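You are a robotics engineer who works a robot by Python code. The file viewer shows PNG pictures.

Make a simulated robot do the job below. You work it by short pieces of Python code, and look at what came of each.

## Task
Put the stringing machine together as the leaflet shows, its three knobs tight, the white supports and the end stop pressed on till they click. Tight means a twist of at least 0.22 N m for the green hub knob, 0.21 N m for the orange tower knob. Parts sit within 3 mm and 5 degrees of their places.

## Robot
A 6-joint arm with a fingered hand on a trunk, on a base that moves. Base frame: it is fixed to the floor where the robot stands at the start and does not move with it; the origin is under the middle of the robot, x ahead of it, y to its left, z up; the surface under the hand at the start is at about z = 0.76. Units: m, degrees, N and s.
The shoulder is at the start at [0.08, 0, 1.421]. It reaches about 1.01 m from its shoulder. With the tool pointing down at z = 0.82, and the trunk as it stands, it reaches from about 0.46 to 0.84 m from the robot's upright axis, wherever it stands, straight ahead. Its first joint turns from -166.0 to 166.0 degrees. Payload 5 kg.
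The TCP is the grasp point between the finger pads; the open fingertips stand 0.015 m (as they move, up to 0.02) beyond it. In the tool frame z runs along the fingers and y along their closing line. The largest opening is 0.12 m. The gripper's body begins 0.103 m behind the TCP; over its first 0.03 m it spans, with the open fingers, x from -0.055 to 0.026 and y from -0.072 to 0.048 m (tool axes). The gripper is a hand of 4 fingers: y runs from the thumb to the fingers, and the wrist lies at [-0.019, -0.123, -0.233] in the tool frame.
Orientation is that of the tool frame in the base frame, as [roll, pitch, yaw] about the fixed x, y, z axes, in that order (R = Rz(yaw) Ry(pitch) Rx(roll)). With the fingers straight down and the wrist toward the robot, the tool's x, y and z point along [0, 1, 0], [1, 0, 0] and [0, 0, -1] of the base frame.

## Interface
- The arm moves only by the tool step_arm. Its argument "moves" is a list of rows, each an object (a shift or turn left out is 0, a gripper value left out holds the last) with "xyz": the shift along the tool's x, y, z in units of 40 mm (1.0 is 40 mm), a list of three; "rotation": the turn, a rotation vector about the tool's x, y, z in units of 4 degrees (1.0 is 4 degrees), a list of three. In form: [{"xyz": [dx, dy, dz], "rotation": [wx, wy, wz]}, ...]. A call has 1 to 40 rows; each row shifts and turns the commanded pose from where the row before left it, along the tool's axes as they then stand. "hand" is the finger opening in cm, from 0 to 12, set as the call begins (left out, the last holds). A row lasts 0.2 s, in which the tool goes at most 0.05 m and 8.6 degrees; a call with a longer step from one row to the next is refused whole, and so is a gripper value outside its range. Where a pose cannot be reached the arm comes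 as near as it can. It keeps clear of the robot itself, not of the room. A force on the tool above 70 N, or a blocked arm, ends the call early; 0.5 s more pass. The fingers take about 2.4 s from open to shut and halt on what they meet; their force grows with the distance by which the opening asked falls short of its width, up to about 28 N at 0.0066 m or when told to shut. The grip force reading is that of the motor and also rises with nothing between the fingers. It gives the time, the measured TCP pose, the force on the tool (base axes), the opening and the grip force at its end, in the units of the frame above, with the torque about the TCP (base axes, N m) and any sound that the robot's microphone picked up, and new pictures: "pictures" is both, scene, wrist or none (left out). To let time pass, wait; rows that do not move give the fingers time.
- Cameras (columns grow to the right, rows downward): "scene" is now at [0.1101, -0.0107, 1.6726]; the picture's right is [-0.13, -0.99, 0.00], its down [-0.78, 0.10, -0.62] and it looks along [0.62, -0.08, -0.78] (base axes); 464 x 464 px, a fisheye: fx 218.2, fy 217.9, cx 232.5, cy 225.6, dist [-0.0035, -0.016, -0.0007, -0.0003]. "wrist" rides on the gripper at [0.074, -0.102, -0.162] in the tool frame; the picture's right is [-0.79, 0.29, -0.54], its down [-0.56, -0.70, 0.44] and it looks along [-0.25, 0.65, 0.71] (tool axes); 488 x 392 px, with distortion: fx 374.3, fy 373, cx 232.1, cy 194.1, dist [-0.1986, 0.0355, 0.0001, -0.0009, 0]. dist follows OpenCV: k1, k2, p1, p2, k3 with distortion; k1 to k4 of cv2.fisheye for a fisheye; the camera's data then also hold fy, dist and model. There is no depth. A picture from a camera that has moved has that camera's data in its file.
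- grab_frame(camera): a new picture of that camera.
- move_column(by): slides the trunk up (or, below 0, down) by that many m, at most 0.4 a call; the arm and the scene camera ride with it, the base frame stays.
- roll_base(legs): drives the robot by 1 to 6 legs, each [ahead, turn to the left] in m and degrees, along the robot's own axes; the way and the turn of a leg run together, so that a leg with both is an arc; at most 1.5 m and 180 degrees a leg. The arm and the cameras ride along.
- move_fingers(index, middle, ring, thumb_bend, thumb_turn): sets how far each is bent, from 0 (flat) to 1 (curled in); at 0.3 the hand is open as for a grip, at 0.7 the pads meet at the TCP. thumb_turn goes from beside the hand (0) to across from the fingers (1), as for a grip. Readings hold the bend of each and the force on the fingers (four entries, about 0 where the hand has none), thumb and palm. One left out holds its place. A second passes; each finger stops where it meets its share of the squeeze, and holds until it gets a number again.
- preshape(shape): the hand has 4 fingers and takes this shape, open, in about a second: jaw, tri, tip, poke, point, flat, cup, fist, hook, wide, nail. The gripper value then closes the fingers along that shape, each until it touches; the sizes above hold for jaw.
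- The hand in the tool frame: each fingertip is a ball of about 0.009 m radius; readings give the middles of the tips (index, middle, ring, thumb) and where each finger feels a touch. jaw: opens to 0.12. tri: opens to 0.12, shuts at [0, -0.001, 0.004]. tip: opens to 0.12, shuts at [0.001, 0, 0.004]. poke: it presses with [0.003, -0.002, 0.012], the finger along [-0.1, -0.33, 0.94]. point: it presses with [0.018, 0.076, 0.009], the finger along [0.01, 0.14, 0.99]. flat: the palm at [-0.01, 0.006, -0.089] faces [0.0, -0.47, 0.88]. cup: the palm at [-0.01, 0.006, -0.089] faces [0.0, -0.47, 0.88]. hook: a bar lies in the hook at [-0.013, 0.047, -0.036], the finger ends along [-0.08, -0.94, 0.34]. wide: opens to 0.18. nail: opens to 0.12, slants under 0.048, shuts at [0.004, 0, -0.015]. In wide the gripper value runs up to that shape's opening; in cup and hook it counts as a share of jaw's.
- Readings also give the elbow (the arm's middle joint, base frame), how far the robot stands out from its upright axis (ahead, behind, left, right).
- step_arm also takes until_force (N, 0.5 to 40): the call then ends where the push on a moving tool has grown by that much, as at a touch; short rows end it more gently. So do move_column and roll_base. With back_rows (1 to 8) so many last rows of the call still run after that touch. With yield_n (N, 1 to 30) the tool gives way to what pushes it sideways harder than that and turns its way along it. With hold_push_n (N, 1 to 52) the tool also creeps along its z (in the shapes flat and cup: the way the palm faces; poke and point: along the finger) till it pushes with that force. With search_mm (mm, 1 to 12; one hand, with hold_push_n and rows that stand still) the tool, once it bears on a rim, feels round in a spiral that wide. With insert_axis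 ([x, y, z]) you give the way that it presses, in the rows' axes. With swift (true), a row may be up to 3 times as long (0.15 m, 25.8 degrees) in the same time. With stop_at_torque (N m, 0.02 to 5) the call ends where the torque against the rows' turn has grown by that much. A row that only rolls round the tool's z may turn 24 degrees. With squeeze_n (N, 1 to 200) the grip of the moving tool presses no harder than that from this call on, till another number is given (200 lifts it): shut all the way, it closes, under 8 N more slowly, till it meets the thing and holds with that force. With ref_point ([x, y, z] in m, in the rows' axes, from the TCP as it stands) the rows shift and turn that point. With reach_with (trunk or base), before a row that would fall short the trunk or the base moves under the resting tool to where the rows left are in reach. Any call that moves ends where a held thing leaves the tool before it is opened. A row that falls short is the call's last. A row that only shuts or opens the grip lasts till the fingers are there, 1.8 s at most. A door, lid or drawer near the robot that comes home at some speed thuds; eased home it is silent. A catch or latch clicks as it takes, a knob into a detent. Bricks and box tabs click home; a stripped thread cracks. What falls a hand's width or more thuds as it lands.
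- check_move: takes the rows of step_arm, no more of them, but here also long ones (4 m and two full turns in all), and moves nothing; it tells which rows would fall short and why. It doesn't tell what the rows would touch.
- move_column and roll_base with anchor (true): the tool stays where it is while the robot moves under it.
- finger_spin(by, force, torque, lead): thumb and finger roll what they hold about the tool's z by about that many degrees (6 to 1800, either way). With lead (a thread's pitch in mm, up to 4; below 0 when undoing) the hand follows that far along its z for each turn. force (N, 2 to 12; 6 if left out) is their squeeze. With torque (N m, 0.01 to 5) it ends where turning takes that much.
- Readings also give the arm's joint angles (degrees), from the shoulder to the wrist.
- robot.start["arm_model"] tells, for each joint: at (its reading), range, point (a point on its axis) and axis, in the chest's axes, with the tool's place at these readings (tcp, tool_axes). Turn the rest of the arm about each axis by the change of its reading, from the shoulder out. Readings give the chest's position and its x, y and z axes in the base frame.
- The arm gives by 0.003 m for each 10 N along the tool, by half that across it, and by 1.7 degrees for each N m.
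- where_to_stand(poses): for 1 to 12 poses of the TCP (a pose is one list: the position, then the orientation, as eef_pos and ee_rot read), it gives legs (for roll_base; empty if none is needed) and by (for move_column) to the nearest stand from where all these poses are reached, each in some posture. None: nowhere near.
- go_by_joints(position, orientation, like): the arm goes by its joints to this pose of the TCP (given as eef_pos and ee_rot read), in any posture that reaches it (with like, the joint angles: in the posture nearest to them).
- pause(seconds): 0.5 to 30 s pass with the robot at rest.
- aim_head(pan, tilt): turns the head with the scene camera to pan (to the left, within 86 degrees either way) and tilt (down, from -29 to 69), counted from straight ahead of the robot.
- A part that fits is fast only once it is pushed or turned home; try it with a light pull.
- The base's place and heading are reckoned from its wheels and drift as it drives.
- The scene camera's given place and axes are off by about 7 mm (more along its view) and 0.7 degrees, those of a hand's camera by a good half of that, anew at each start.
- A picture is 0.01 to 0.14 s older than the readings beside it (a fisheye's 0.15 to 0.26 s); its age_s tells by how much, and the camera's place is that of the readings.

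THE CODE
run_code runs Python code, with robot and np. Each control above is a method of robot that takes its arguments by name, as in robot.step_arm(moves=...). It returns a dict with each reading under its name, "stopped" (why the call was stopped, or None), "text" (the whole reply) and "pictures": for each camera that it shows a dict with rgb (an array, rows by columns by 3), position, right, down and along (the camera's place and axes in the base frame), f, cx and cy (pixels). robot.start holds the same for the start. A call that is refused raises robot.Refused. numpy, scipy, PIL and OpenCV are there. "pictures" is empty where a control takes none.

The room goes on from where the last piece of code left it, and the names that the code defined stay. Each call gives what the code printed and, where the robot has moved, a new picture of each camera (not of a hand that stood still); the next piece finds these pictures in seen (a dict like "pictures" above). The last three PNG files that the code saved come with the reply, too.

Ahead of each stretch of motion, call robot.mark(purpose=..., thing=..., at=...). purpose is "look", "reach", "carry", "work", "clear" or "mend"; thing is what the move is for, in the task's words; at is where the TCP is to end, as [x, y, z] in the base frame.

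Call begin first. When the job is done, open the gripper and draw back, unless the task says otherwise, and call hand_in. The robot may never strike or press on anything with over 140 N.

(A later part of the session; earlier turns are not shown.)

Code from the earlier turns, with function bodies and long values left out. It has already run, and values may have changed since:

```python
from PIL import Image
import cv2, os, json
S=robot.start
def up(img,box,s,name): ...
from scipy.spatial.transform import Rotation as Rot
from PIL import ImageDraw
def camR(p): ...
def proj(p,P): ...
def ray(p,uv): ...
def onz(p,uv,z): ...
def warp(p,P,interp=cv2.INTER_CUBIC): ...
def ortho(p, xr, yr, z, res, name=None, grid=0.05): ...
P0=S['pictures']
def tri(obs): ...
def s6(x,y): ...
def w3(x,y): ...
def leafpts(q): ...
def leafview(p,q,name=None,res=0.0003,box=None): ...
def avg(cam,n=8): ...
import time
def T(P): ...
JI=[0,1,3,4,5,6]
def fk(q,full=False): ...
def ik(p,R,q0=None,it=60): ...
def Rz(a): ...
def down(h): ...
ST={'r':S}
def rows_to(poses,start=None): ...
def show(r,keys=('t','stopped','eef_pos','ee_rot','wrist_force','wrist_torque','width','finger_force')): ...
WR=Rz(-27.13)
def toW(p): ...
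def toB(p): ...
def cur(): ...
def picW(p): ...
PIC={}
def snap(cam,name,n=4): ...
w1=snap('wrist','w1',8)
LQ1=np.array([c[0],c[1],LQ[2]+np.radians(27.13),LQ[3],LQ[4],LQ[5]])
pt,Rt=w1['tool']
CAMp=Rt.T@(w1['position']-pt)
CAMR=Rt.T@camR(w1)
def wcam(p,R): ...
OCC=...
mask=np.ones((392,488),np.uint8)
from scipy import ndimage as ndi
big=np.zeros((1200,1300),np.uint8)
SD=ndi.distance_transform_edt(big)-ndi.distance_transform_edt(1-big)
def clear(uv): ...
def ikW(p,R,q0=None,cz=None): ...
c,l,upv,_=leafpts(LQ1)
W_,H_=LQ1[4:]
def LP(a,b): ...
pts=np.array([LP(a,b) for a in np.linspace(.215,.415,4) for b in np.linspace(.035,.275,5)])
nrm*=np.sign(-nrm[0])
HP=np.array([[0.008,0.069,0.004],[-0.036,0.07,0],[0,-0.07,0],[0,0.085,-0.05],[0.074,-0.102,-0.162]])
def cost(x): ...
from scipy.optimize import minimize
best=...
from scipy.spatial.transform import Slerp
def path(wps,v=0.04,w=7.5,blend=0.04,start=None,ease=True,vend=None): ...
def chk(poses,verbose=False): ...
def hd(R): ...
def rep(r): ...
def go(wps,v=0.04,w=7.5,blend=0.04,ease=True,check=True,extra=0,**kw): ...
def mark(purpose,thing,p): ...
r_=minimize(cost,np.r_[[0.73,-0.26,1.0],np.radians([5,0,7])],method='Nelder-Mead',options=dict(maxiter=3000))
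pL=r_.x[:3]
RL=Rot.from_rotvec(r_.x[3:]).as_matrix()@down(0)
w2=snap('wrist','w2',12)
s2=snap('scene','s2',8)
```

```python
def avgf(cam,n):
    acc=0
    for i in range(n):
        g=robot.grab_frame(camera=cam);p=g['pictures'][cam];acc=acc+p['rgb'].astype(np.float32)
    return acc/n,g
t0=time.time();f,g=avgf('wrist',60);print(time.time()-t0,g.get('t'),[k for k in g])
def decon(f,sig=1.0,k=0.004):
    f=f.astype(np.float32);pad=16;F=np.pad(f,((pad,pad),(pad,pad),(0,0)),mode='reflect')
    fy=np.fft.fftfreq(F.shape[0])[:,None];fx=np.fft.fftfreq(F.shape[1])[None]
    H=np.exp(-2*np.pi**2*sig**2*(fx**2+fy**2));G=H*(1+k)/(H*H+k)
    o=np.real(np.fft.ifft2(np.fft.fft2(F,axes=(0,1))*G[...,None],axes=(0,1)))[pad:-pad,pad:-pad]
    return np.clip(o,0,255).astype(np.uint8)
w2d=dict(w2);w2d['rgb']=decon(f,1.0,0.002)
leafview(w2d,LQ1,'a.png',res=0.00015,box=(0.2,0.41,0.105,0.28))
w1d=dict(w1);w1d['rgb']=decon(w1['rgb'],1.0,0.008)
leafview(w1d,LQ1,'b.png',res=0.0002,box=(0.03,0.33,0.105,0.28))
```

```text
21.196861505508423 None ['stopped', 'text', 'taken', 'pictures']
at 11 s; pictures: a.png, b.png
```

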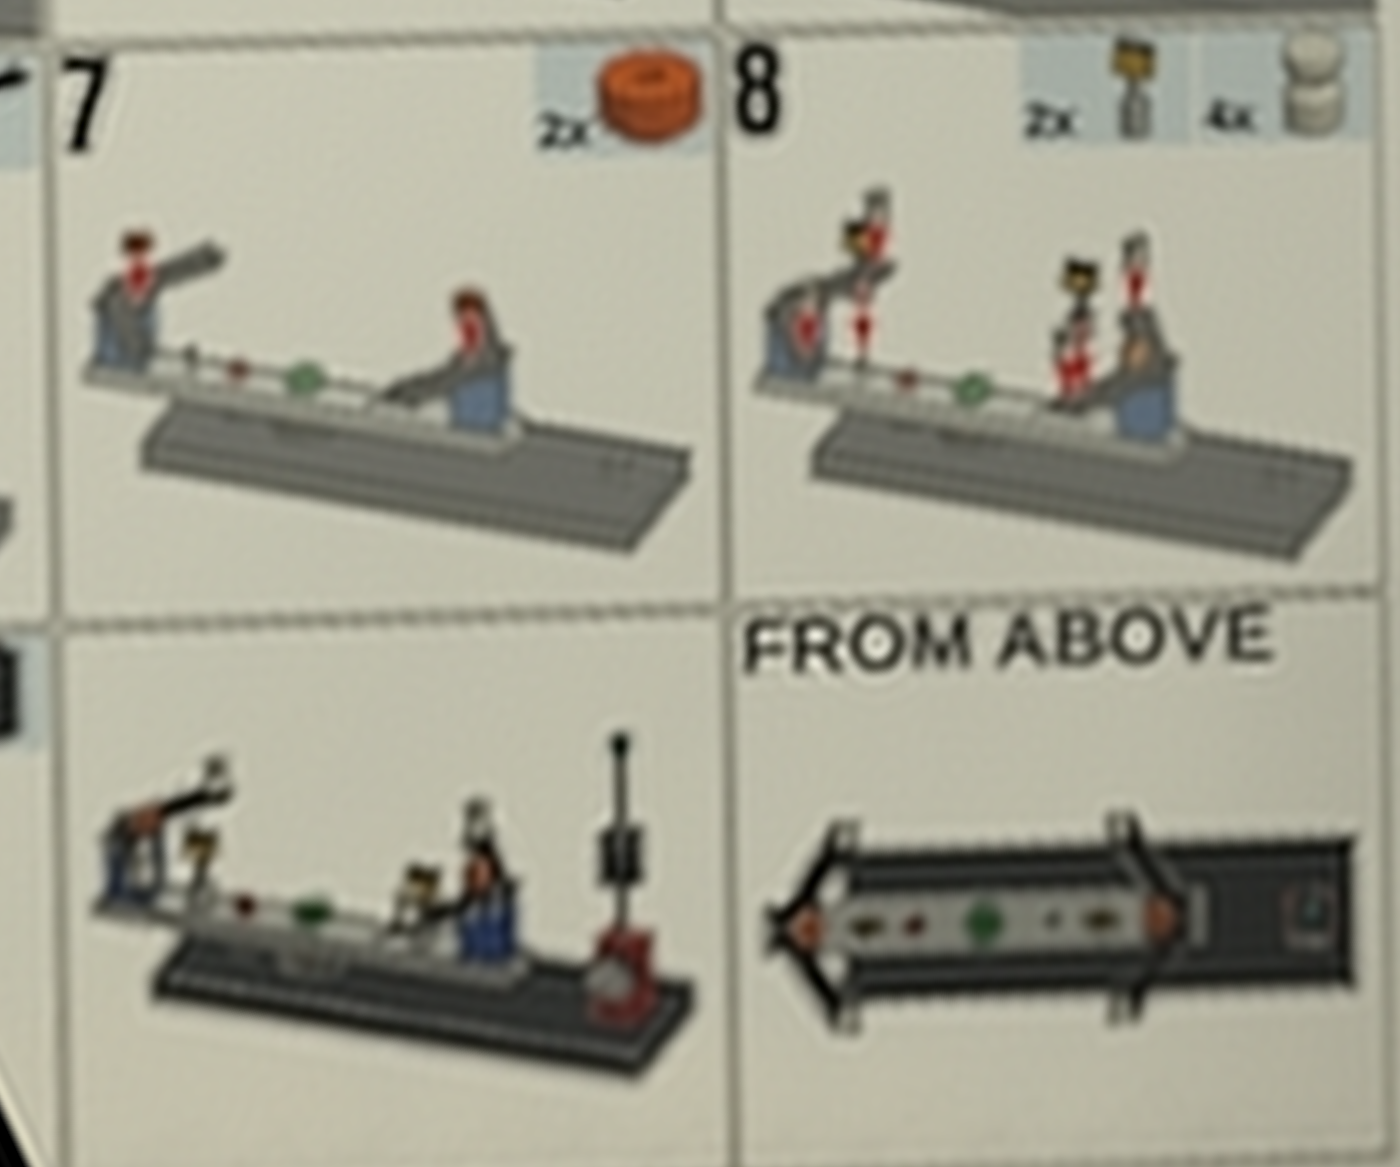

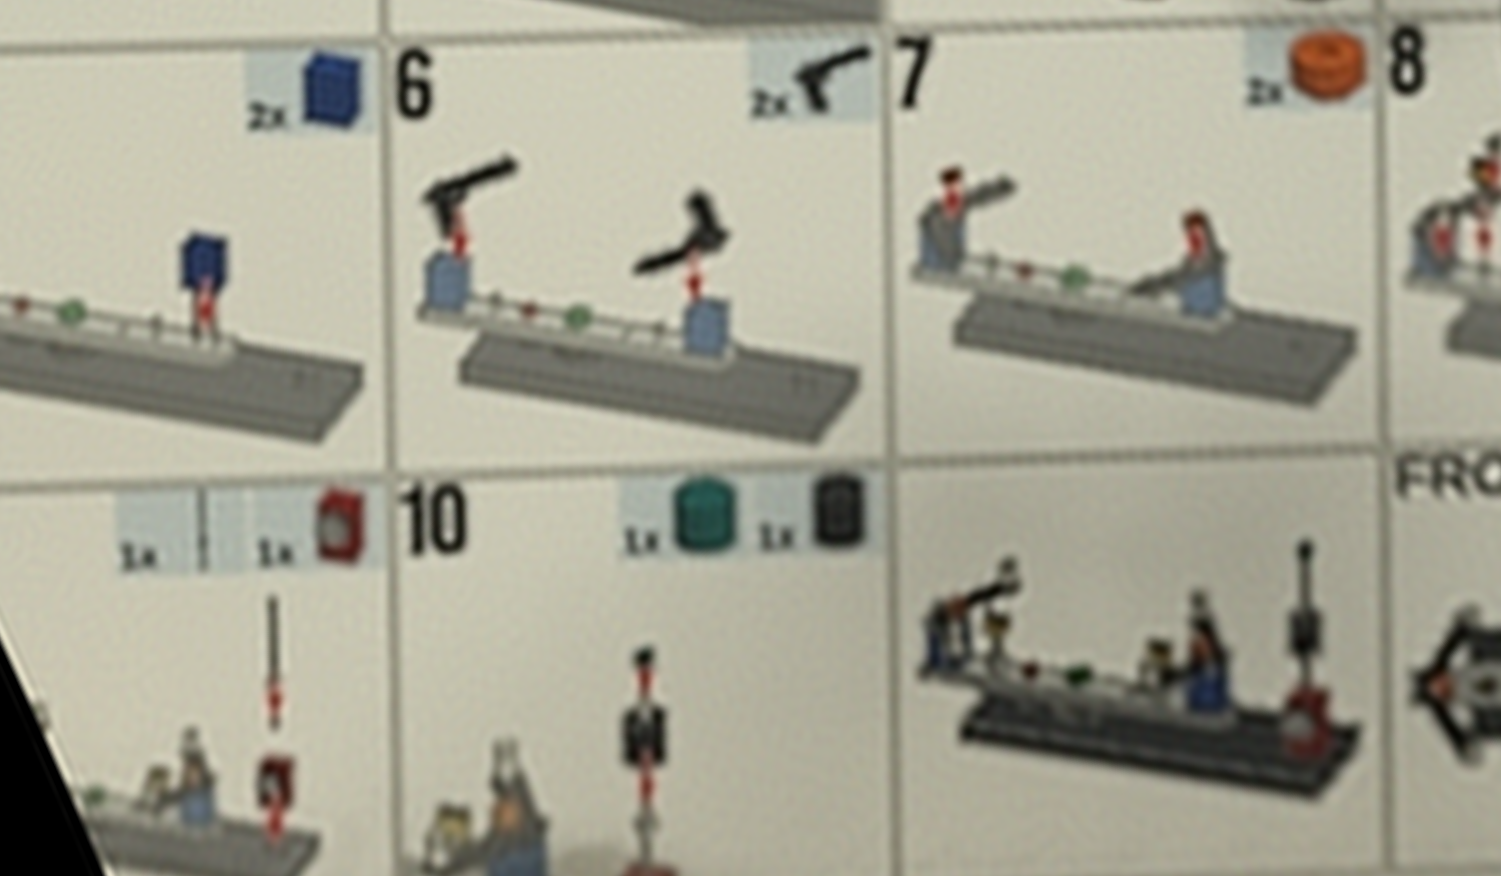

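```python
for n in('w1','w2'):
    p=PIC[n];pt,Rt=p['tool'];print(Rt.T@(p['position']-pt),Rot.from_matrix(CAMR.T@Rt.T@camR(p)).as_rotvec(degrees=True))
pH=np.array([0.535,0.0,0.92])
mark('reach','washer',[0.473,0.357,0.775])
r=rep(robot.preshape(shape='tri'));print(r['fingertips'],r['bend'])
print(proj(wcam(pH,down(5)),[[0.515,0.035,0.8],[0.515,0.11,0.8],[0.68,-0.07,0.78],[0.7,0.07,0.84]]))
print(chk(path([(pH,down(5))])))
go([(pH,down(5))],hand=9)
print(ST['r']['fingertips'])
def snap(cam,name,n=6):
    f,g=avgf(cam,n);p=picW(g['pictures'][cam]);p['raw']=f;p['rgb']=decon(f,0.9 if cam=='wrist' else 0.7,0.03/np.sqrt(n))
    p['tool']=cur();p['tips']=np.array(ST['r']['fingertips']);p['cam']=cam;p['q']=ST['r']['joint angles'];PIC[name]=p;return p
w3_=snap('wrist','w3')
up(w3_['rgb'],(0,0,488,392),3,'a.png')
```

```text
[ 0.07369966 -0.10140128 -0.1617    ] [ 5.62684609e-15  4.15957238e-15 -4.14724400e-15]
[ 0.07269785 -0.09962629 -0.1628026 ] [-0.16614435 -0.16603572  0.07107873]
t=12.1 p [0.7236, -0.2545, 1.0263] h 7.5 tilt [5.2, 0.5] F [1.0, -0.8, -0.1] M [0.01, 0.02, 0.02] w 0.1183 ff [0.1, 0.0, 0.1, 0.0, 0.1, 0.1] cz 1.4214  
[[0.0117, 0.0688, 0.004], [-0.0109, 0.0696, 0.0044], [-0.0326, -0.0086, -0.0604], [0.0004, -0.0699, 0.0017]] [0.31, 0.3, 0.92, 0.3, 0.97]
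[[ 98.15420484 309.79736844]
 [ 16.05283773 248.78748521]
 [257.64296698 242.45212545]
 [192.04809011 118.32256303]]
{'err': np.float64(0.0), 'q': [5.0, -2.0, 123.0, 6.0, -84.0, -9.0], 'elbow_minx': np.float64(0.103), 'elbow_minz': np.float64(1.013), 'jump': np.float64(7.3)}
t=14.8 p [0.5385, -0.0001, 0.9177] h 4.8 tilt [-0.1, -0.3] F [-0.2, -0.5, -0.5] M [0.03, -0.04, 0.0] w 0.0889 ff [0.0, 0.1, 0.0, 0.1, 0.1, 0.1] cz 1.4214  {"joints allow a turn about the tool's z of": [80.0, -80.0]}
[[0.0107, 0.0538, 0.005], [-0.0107, 0.0541, 0.0048], [-0.0329, -0.0079, -0.065], [-0.0004, -0.055, 0.0022]]
at 15 s; pictures: scene, wrist, a.png
```

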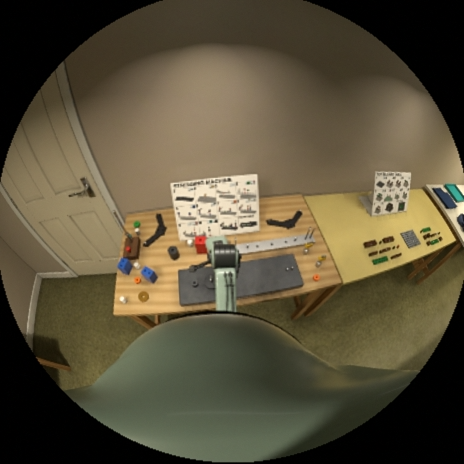

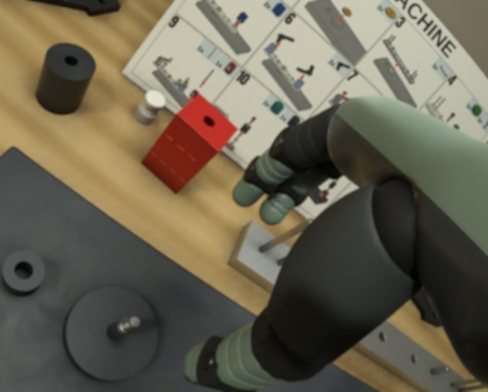

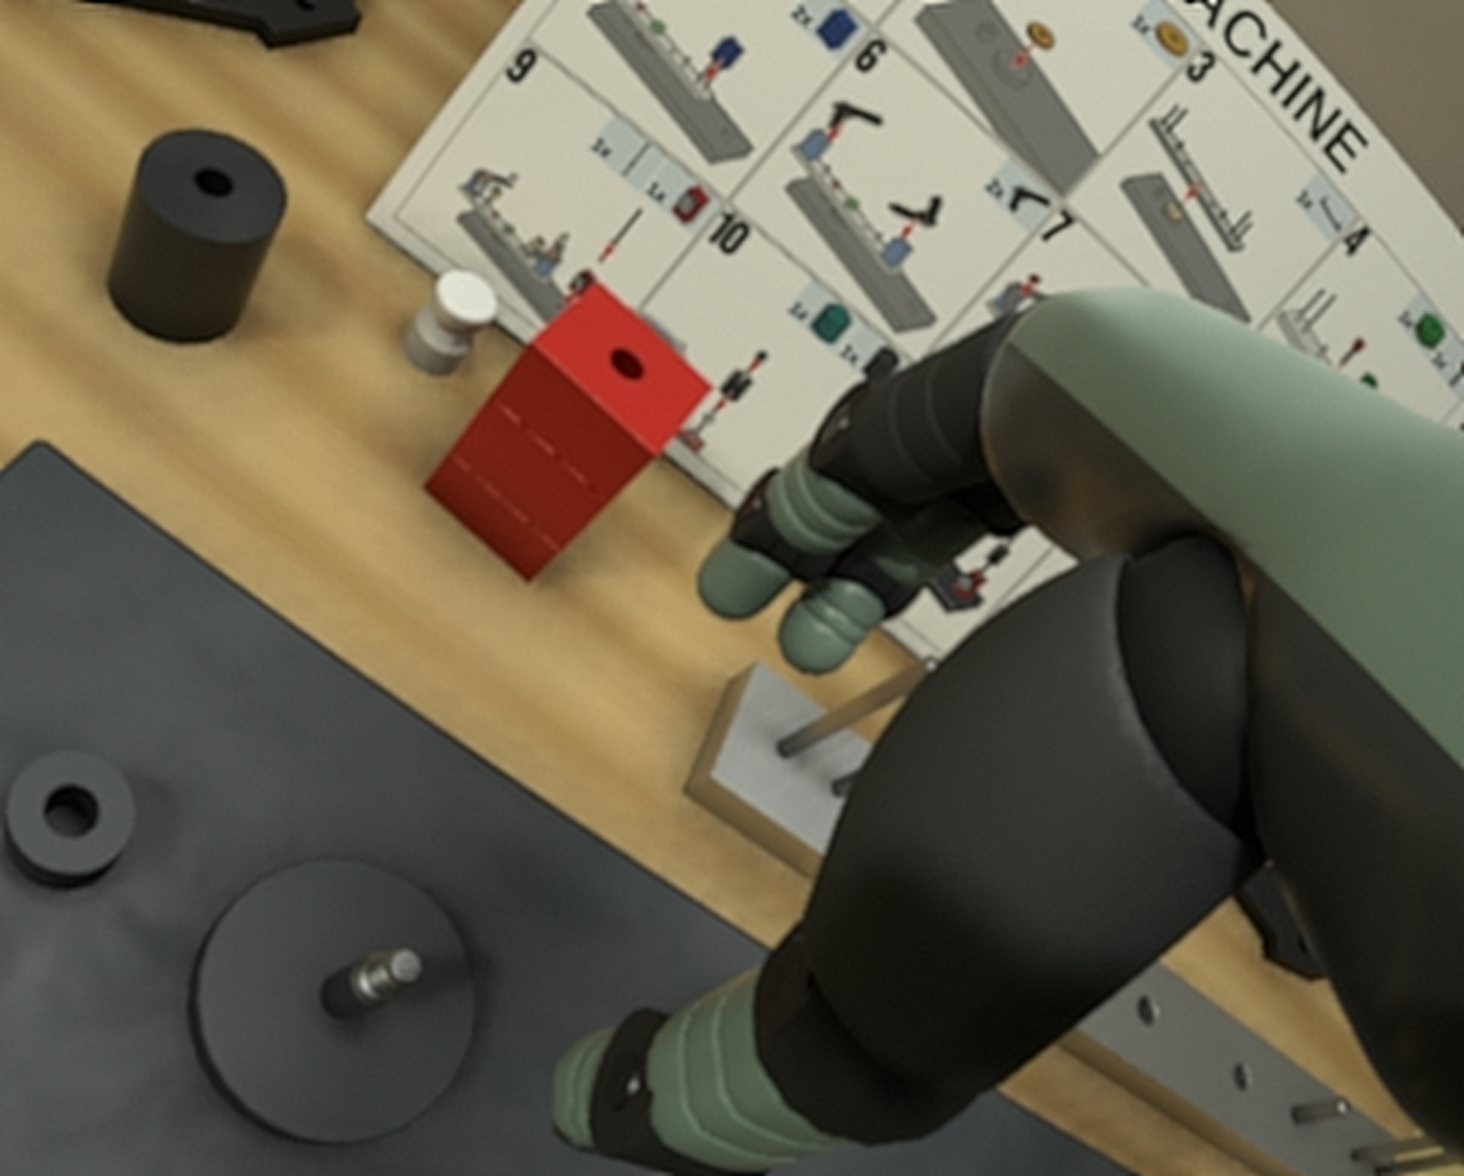

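```python
p0=dict(P0['wrist']);
Rs0=Rot.from_euler('xyz',S['ee_rot'],degrees=True).as_matrix()
print('start',Rs0.T@(p0['position']-S['eef_pos']),Rot.from_matrix(CAMR.T@Rs0.T@camR(p0)).as_rotvec(degrees=True).round(2))
for n in('w1','w2','w3'):
    p=PIC[n];pt,Rt=p['tool']
    Rc=camR(p)@CAMR.T;pc=p['position']-Rc@np.array([0.074,-0.102,-0.162])
    pf,Rf=fk(np.array(p['q'])[JI]);pf=pf+[0,0,1.4214]
    print(n,'read',pt.round(4),'cam',pc.round(4),'fk',pf.round(4),'rot cam-read',Rot.from_matrix(Rc@Rt.T).as_rotvec(degrees=True).round(2),'fk-read',Rot.from_matrix(Rf@Rt.T).as_rotvec(degrees=True).round(2))
print('cmd',pL,pH)
print(ST['last']['text'])
g=robot.grab_frame(camera='wrist');print(g['text'],g['taken'],g['pictures']['wrist']['position'],seen['wrist']['position'])
print(PIC['s1']['position'],PIC['s2']['position'],toW(seen['scene']['position']))
```

```text
start [ 0.07497843 -0.10216929 -0.1614    ] [-0.05 -0.08  0.12]
w1 read [ 0.7142 -0.0549  1.0307] cam [ 0.7148 -0.0552  1.0304] fk [ 0.712  -0.0559  1.0309] rot cam-read [0. 0. 0.] fk-read [-0.01  0.01  0.01]
w2 read [ 0.7235 -0.2548  1.0263] cam [ 0.7253 -0.2557  1.0265] fk [ 0.7231 -0.2568  1.0272] rot cam-read [ 0.09  0.22 -0.05] fk-read [-0.07  0.1  -0.12]
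w3 read [ 5.385e-01 -1.000e-04  9.177e-01] cam [0.5368 0.0013 0.9182] fk [5.367e-01 1.000e-04 9.194e-01] rot cam-read [ 0.04  0.08 -0.23] fk-read [-0.12 -0.02 -0.07]
cmd [ 0.72611609 -0.25574776  1.02681792] [0.535 0.    0.92 ]
t: 14.8
eef_pos: [0.7811, 0.074, 0.9177]
ee_rot: [179.7, 0.1, 67.7]
wrist_force: [-0.4, -0.4, -0.5]
wrist_torque: [0.01, -0.05, 0.0]
width: 0.0889
finger_force: 0.0
shape: tri
bend: [0.4, 0.4, 0.95, 0.41, 0.99]
finger forces: [0.0, 0.1, 0.0, 0.1, 0.1, 0.1]
fingertips: [[0.0107, 0.0538, 0.005], [-0.0107, 0.0541, 0.0048], [-0.0329, -0.0079, -0.065], [-0.0004, -0.055, 0.0022]]
joint angles: [4.9, -2.2, 0.0, 122.6, 5.7, -83.5, -8.5]
elbow: [0.3953, 0.2735, 1.0137]
joints allow a turn about the tool's z of: [80.0, -80.0]
trunk travel left (down, up): [-0.7, 0.14]
robot x, y, heading: [0.3031, 0.3177, -27.1]
stands out: [0.626, 0.296, 0.338, 0.338]
chest position: [0.3017, 0.3195, 1.4214]
chest axes: [[0.8903, -0.4553, -0.0001], [0.4553, 0.8903, 0.0], [0.0, 0.0, 1.0]]
head pan, tilt: [-7.6, 51.5]
taken  [0.7139 0.1839 1.0797] [0.7139 0.1839 1.0797]
[ 0.11114621 -0.00990603  1.6726    ] [ 0.11110723 -0.01048782  1.6726    ] [ 0.11110282 -0.01004063  1.6726    ]
at 15 s; pictures: none, as the robot has not moved
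```

```python
def crop(p,box,s,curves=(),name=None,gain=1.0,gamma=1.0,pts=(),ticks=True):
    x0,y0,x1,y1=[int(round(b)) for b in box]
    M=np.array([[s,0,(.5-x0)*s-.5],[0,s,(.5-y0)*s-.5]],float)
    im=cv2.warpAffine(p['rgb'],M,(int((x1-x0)*s),int((y1-y0)*s)),flags=cv2.INTER_CUBIC)
    im=(np.clip((im/255.)**gamma*gain,0,1)*255).astype(np.uint8)
    I=Image.fromarray(im);D=ImageDraw.Draw(I,'RGBA')
    cols=[(0,255,255,200),(255,0,255,200),(255,255,0,200),(0,255,0,200)]
    for i,cv in enumerate(curves):
        uv=cv if cv.shape[-1]==2 else proj(p,cv)
        uv=uv[np.isfinite(uv).all(1)]
        if len(uv)>1: D.line([tuple(x) for x in uv@M[:,:2].T+M[:,2]],fill=cols[i%4],width=1)
    for q in pts:
        q=np.asarray(q,float);uv=q if len(q)==2 else proj(p,q)
        if np.isfinite(uv).all():
            x,y=M[:,:2]@uv+M[:,2];D.line([(x-5,y),(x+5,y)],fill=(255,0,0,255));D.line([(x,y-5),(x,y+5)],fill=(255,0,0,255))
    if ticks:
        st=10 if s>=4 else 20
        for u in range((x0//st+1)*st,x1,st):
            x=u*s+M[0,2];D.line([(x,0),(x,8)],fill=(255,255,0,255));D.text((x+2,8),str(u),fill=(255,255,0,255))
        for v in range((y0//st+1)*st,y1,st):
            y=v*s+M[1,2];D.line([(0,y),(8,y)],fill=(255,255,0,255));D.text((10,y-5),str(v),fill=(255,255,0,255))
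    if name:I.save(name)
    return I
def circ(c,r,R=None,a0=0,a1=360,n=48):
    a=np.radians(np.linspace(a0,a1,n));X=np.stack([r*np.cos(a),r*np.sin(a),0*a],1)
    return np.asarray(c)+(X if R is None else X@R.T)
def sphere_sil(p,c,r,a0=0,a1=360,n=48):
    d=np.asarray(c)-p['position'];D=np.linalg.norm(d);d=d/D
    e1=p['right']-d*(d@p['right']);e1/=np.linalg.norm(e1);e2=np.cross(d,e1)
    return circ(np.asarray(c)-d*r*r/D,r*np.sqrt(1-r*r/D/D),np.stack([e1,e2,d],1),a0,a1,n)
CAMp=np.array([0.0741,-0.1019,-0.1616])
def toolcam(p):
    c=wcam(np.zeros(3),np.eye(3));c['rgb']=p['rgb'];c['raw']=p.get('raw');return c
tc=toolcam(w3_)
crop(tc,(170,160,310,392),5,[sphere_sil(tc,t,0.009) for t in w3_['tips']],'a.png')
crop(w3_,(0,240,170,392),7,name='b.png',gamma=0.7)
```

```text
at 15 s; pictures: a.png, b.png
```

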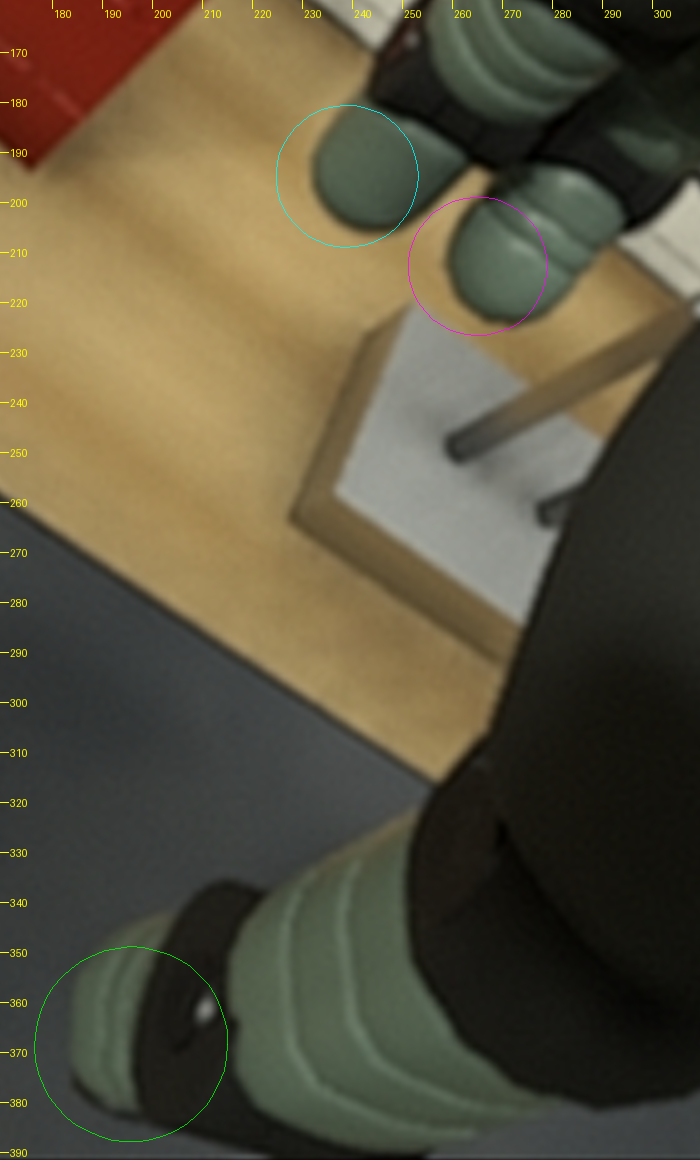

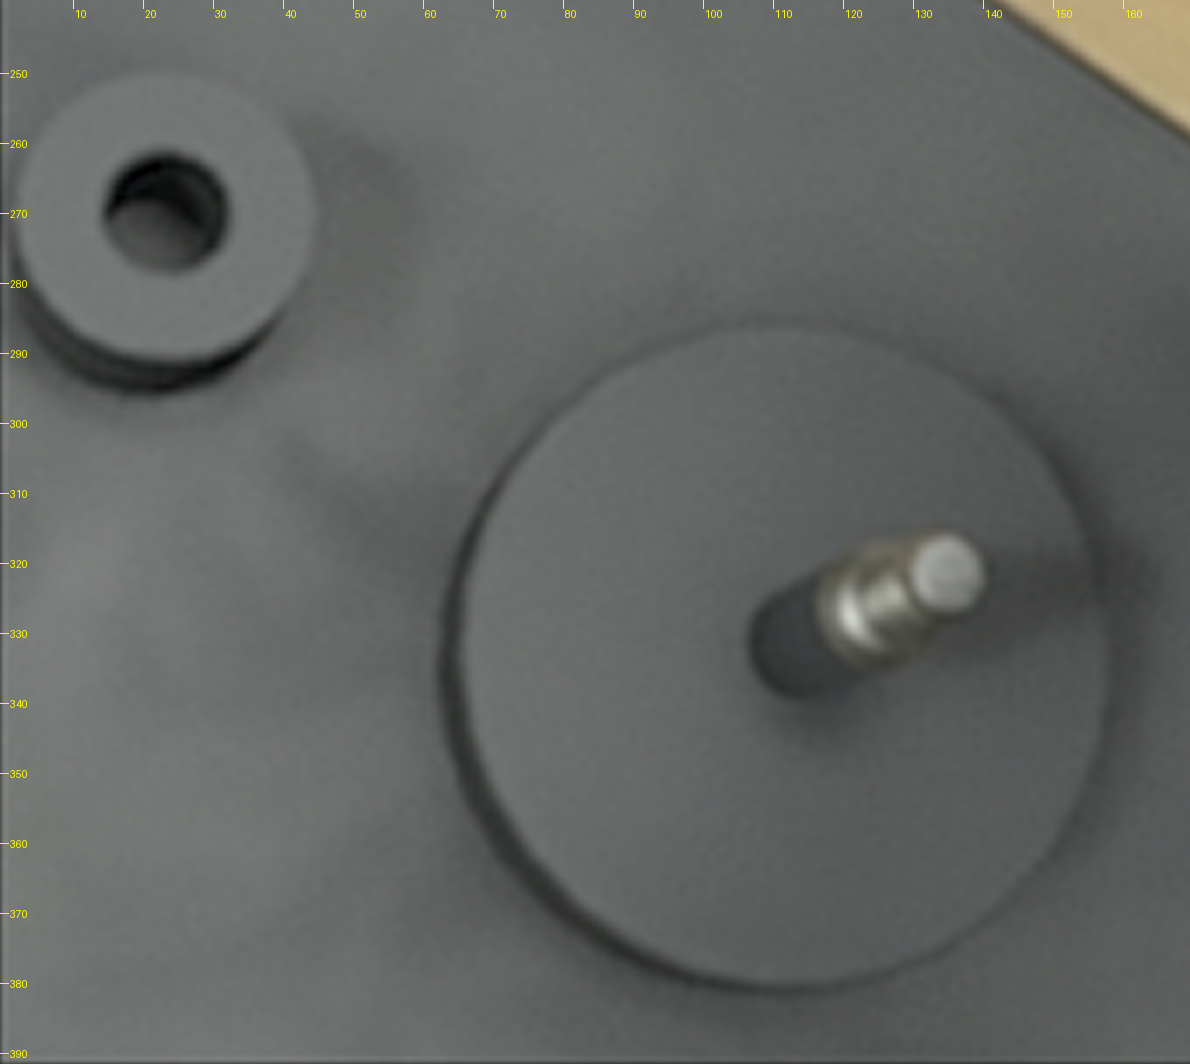

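```python
def meas():
    """actual pose now: mean of the reading and (if a picture of this pose exists) the camera data"""
    return cur()
CMD={'p':np.array([0.5372,0.0005,0.9183]),'R':None}
Rc=camR(w3_)@CAMR.T
CMD['R']=Rot.from_matrix([Rc,w3_['tool'][1],fk(np.array(w3_['q'])[JI])[1]]).mean().as_matrix()
HIST=[]
def go(wps,v=0.04,w=7.5,blend=0.04,ease=True,check=True,extra=0,tail=None,**kw):
    st=(CMD['p'].copy(),CMD['R'].copy())
    poses=path(wps,v,w,blend,start=st,ease=ease)
    rows=rows_to(poses,st)+[{'xyz':[0,0,0]}]*extra
    assert len(rows)<=40,len(rows)
    if check:
        c=robot.check_move(moves=rows)
        if not c['text'].startswith('every'):
            print(chk(poses));raise RuntimeError(c['text'])
    r=rep(robot.step_arm(moves=rows,**kw))
    p,R=cur()
    if r.get('stopped') or any(k in kw for k in('hold_push_n','yield_n','search_mm')):
        CMD['p'],CMD['R']=p,R
    else:
        CMD['p'],CMD['R']=poses[-1]
        dp=p-CMD['p'];dr=Rot.from_matrix(R@CMD['R'].T).as_rotvec()
        print('   read-cmd mm',(dp*1000).round(1).tolist(),'deg',np.degrees(dr).round(2).tolist())
        HIST.append((CMD['p'].copy(),CMD['R'].copy(),p,R))
        if np.linalg.norm(r['wrist_force'])<4:
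            CMD['p']=CMD['p']+0.3*dp;CMD['R']=Rot.from_rotvec(0.3*dr).as_matrix()@CMD['R']
    return r
def snap(cam,name,n=6):
    f,g=avgf(cam,n);p=picW(g['pictures'][cam]);p['raw']=f;p['rgb']=decon(f,0.9 if cam=='wrist' else 0.7,0.03/np.sqrt(n))
    p['tool']=cur();p['tips']=np.array(ST['r']['fingertips']);p['cam']=cam;p['q']=ST['r']['joint angles'];p['cmd']=(CMD['p'].copy(),CMD['R'].copy());p['name']=name;p['F']=WR.T@ST['r']['wrist_force'];p['cz']=ST['r']['chest position'][2];PIC[name]=p;return p
pA=np.array([0.475,0.345,0.90])
print(proj(wcam(pA,down(50)),[[0.473,0.357,0.765],[0.555,0.39,0.77],[0.57,0.32,0.83],[0.455,0.46,0.78],[0.62,0.45,0.83]]))
go([([0.52,0.17,0.93],down(25)),(pA,down(50))],hand=7.2,blend=0.08)
w4=snap('wrist','w4');s4=snap('scene','s4')
crop(w4,(0,0,488,392),3,name='a.png')
```

```text
[[137.0272187  303.74302647]
 [210.84329412 253.75243441]
 [285.60897371 307.50826756]
 [ 99.28811849 185.03501525]
 [278.2590383  170.29171473]]
t=17.5 p [0.4749, 0.3436, 0.8991] h 50.1 tilt [-0.1, 0.1] F [0.4, -0.4, -0.5] M [-0.0, -0.01, -0.02] w 0.0727 ff [0.0, 0.0, 0.1, 0.1, 0.1, 0.0] cz 1.4214  {"joints allow a turn about the tool's z of": [100.0, -90.0]}
   read-cmd mm [-0.1, -1.4, -0.9] deg [-0.08, 0.06, 0.13]
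at 17 s; pictures: scene, wrist, a.png
```

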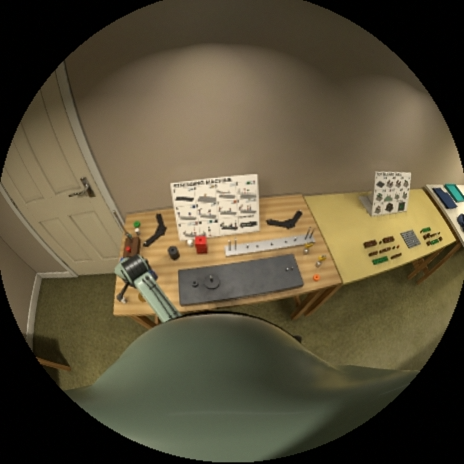

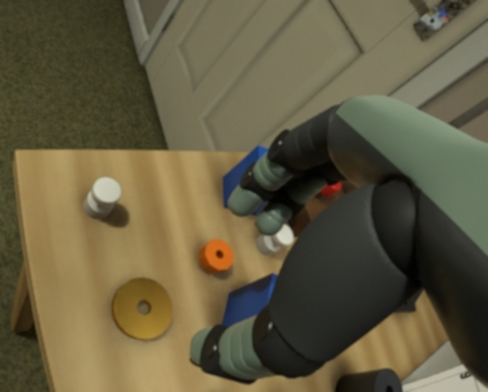

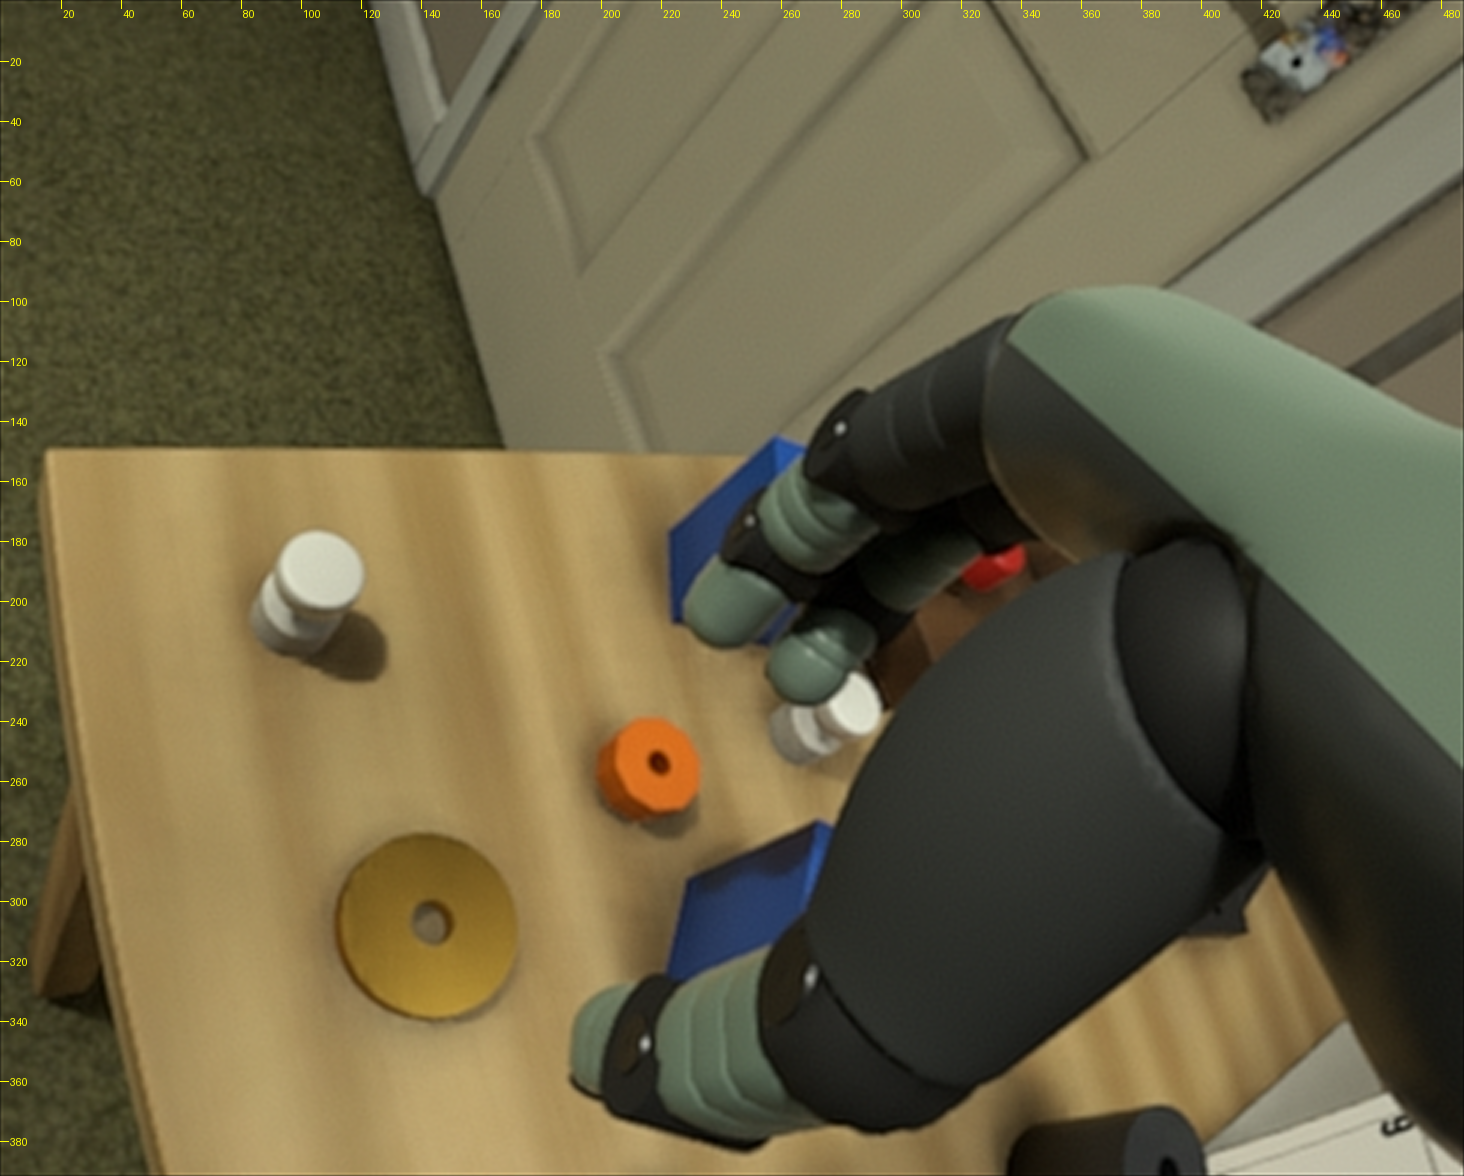

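```python
def gray(p):
    return cv2.cvtColor(p['rgb'],cv2.COLOR_RGB2GRAY)
OBS={}  # feature -> {pic: uv}
def addobs(f,n,uv): OBS.setdefault(f,{})[n]=np.array(uv,float)
def leaf_match(names):
    res=0.0005;a=np.arange(0,W_,res);b=np.arange(0,H_,res);B,A=np.meshgrid(b,a,indexing='ij')
    P=c+l*W_/2+upv*H_-A[...,None]*l-B[...,None]*upv
    ims={};ok={}
    for n in names:
        p=PIC[n];ims[n]=cv2.GaussianBlur(cv2.cvtColor(warp(p,P),cv2.COLOR_RGB2GRAY).astype(np.float32),(0,0),1.0);ok[n]=clear(proj(p,P))>3
    k=0
    for ref in names:
        m=cv2.erode(ok[ref].astype(np.uint8),np.ones((45,45),np.uint8),borderValue=0)
        for x,y in cv2.goodFeaturesToTrack(ims[ref],25,0.05,40,mask=m,blockSize=9).reshape(-1,2).astype(int):
            h=20;Tm=ims[ref][y-h:y+h+1,x-h:x+h+1];got={ref:proj(PIC[ref],P[y,x])}
            for n in names:
                if n==ref:continue
                s=16
                if min(x,y)<h+s or y+h+s>=P.shape[0] or x+h+s>=P.shape[1]:continue
                M=cv2.matchTemplate(ims[n][y-h-s:y+h+s+1,x-h-s:x+h+s+1],Tm,cv2.TM_CCOEFF_NORMED)
                j,i=np.unravel_index(M.argmax(),M.shape)
                if M.max()<0.9 or not(0<i<2*s and 0<j<2*s):continue
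                if not ok[n][y+j-s-h:y+j-s+h,x+i-s-h:x+i-s+h].all():continue
                di=(M[j,i-1]-M[j,i+1])/(2*(M[j,i-1]-2*M[j,i]+M[j,i+1]));dj=(M[j-1,i]-M[j+1,i])/(2*(M[j-1,i]-2*M[j,i]+M[j+1,i]))
                got[n]=proj(PIC[n],P[y,x]-l*res*(i+di-s)-upv*res*(j+dj-s))
            if len(got)>1:
                for n,uv in got.items():addobs('leaf%d'%k,n,uv)
                k+=1
    return k
c,l,upv,_=leafpts(LQ1)
for n in('w1','w2'): PIC[n]['raw']=PIC[n]['rgb'].astype(np.float32);PIC[n]['rgb']=decon(PIC[n]['raw'],0.9,0.012);PIC[n]['name']=n
print(leaf_match(['w1','w2','w3']))
crop(PIC['w1'],(0,225,200,392),6,name='a.png')
crop(PIC['w2'],(0,260,260,392),5,name='b.png')
crop(PIC['w3'],(20,20,320,300),4.5,name='c.png')
```

```text
49
at 17 s; pictures: a.png, b.png, c.png
```

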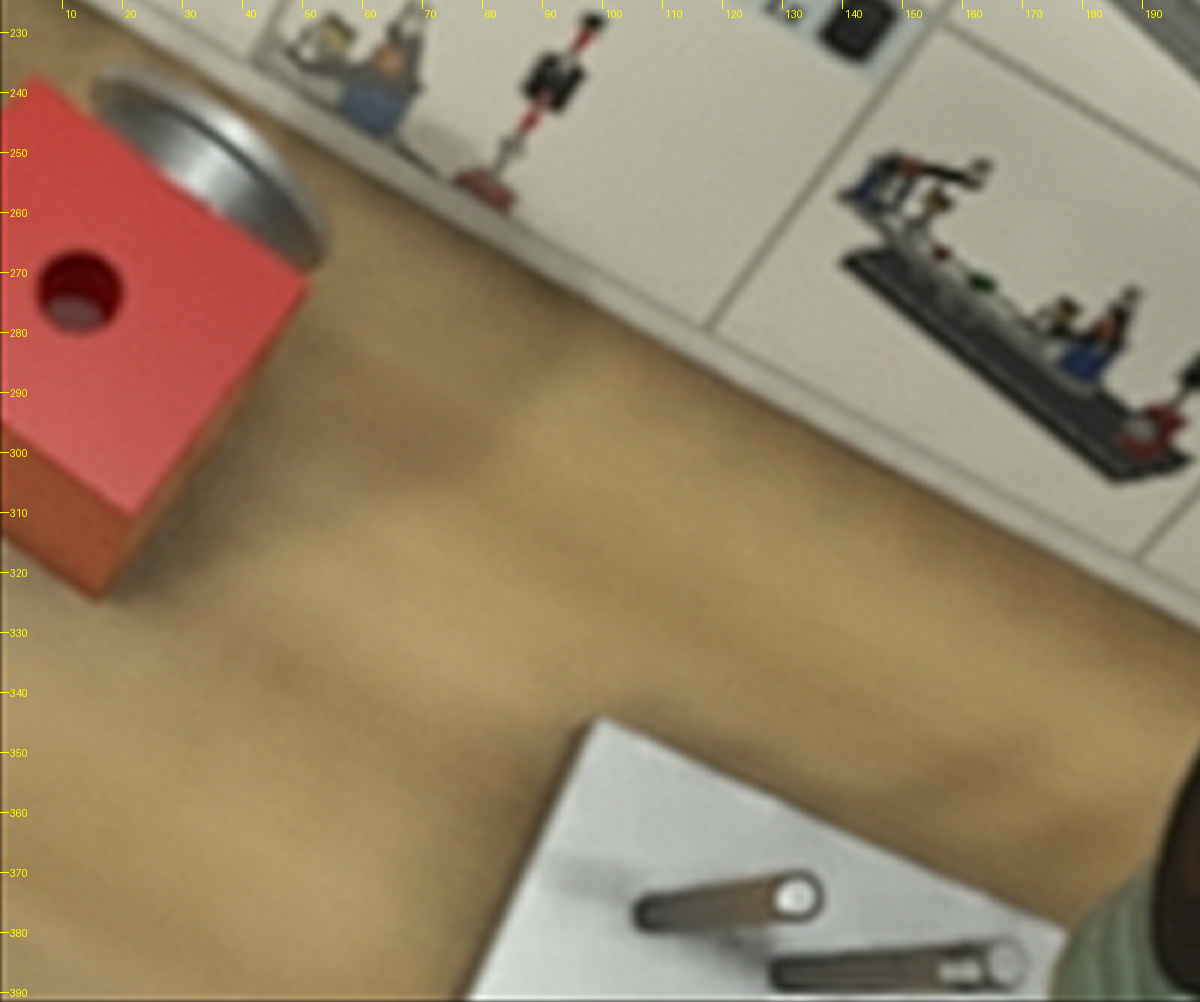

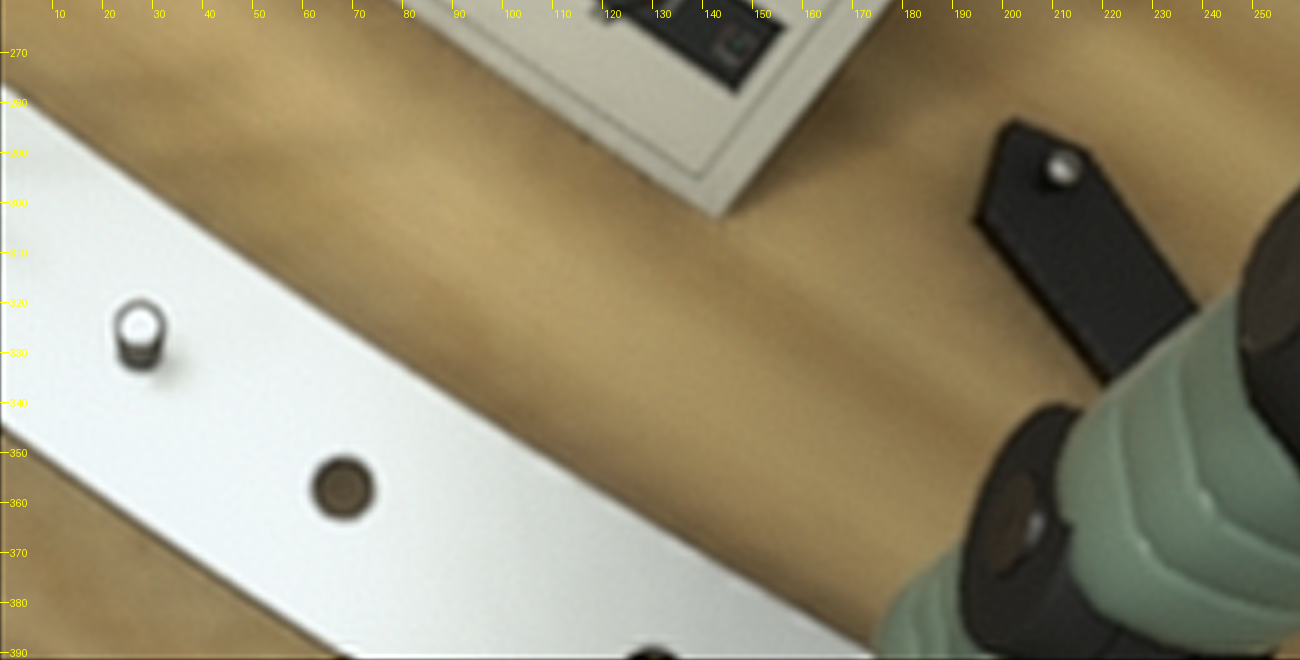

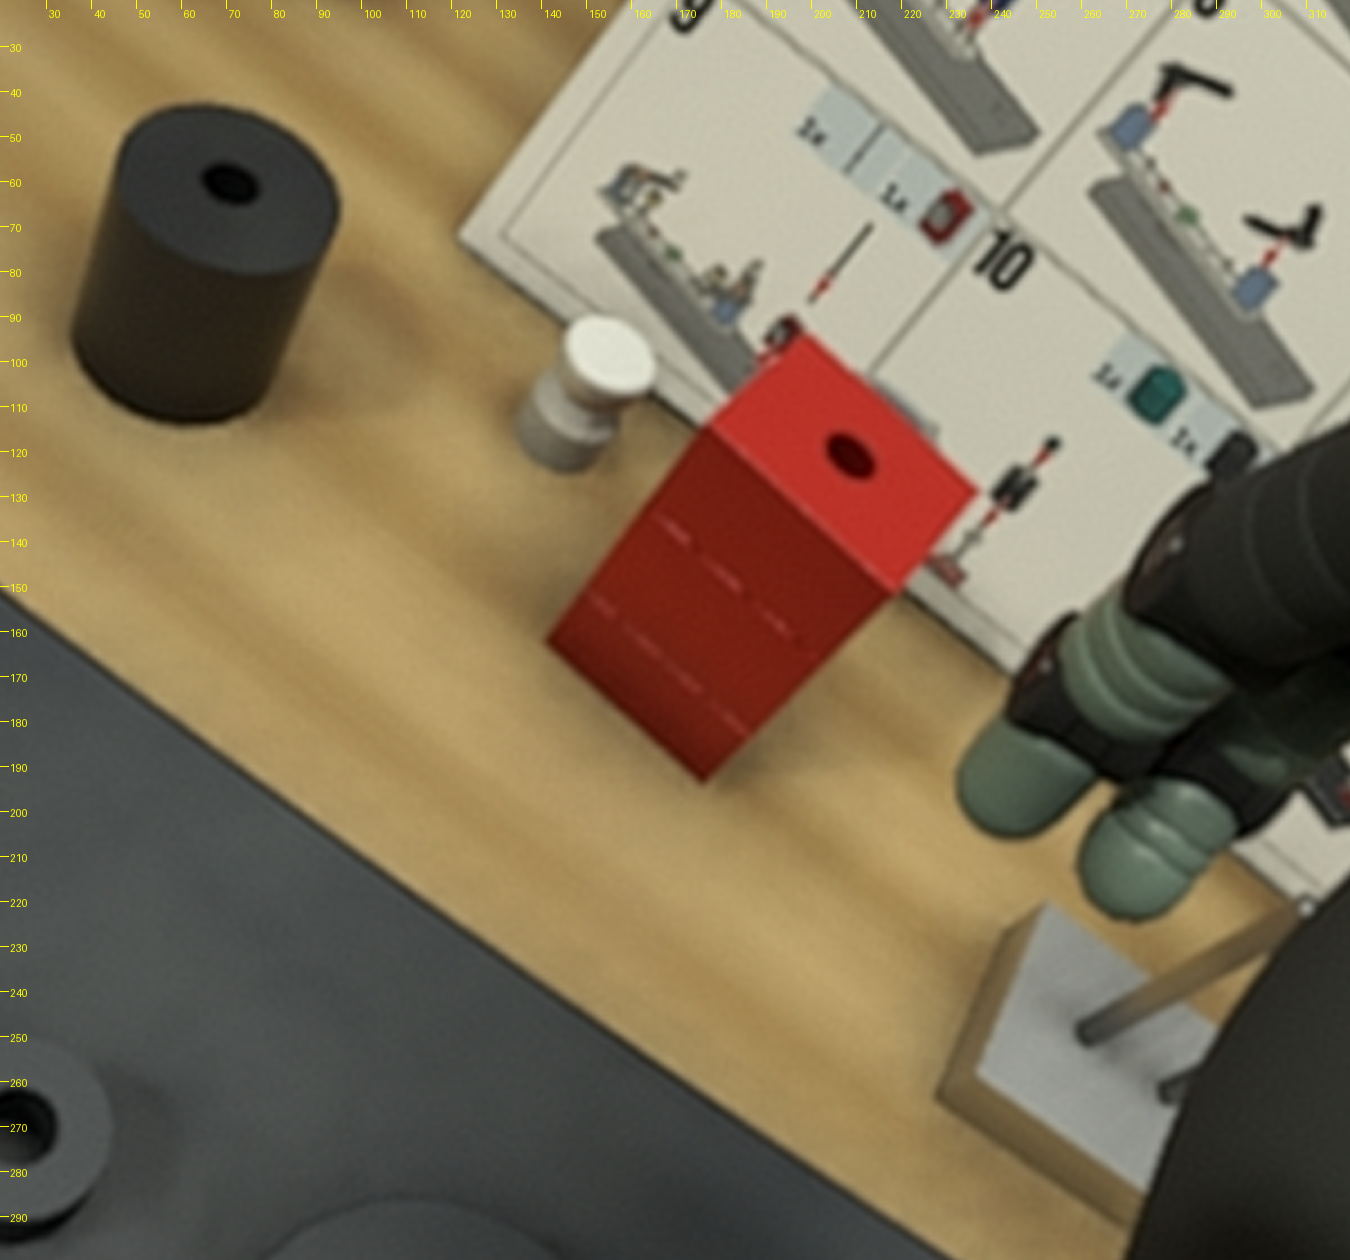

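```python
def cx_(box,s): return lambda x,y:((x+.5)/s-.5+box[0],(y+.5)/s-.5+box[1])
f1=cx_((0,225),6);f3=cx_((20,20),4.5);f4=cx_((0,0),3);f2=cx_((0,260),5);f3b=cx_((0,240),7)
for k,a,b in [('redhole',(80,291),(850,455)),('redFR',(310,284),(979,490)),('redNR',(134,516),(897,594)),('redNRb',(97,602),(704,784)),('redFL',(36,75),(801,332)),('barFL',(599,716),(1047,901)),('pinLo',(798,897),(1306,906)),('pinLob',(649,914),(1088,1033))]:
    addobs(k,'w1',f1(*a));addobs(k,'w3',f3(*b))
addobs('wthole','w3',f3(230,184));addobs('wthole','w4',f4(1168,1168))
addobs('lockL','w2',f2(343,488));addobs('postL','w2',f2(140,325))
addobs('boss','w3',f3b(166,212));addobs('hubtop','w3',f3b(947,573))
addobs('washer','w4',f4(432,922));addobs('orange1','w4',f4(659,762));addobs('white1','w4',f4(321,570));addobs('white2','w4',f4(852,704));addobs('tableFL','w4',f4(47,450))
addobs('white3','w3',f3(609,355));addobs('plateFL','w3',f4(42,438));addobs('lockR','w3',f4(1243,1077));addobs('barC','w3',f4(1149,1009));addobs('postR','w3',f4(1341,1106))
crop(PIC['s4'],(160,215,335,310),8,name='a.png')
crop(PIC['s2'],(105,200,225,320),10,name='b.png')
```

```text
at 17 s; pictures: a.png, b.png
```

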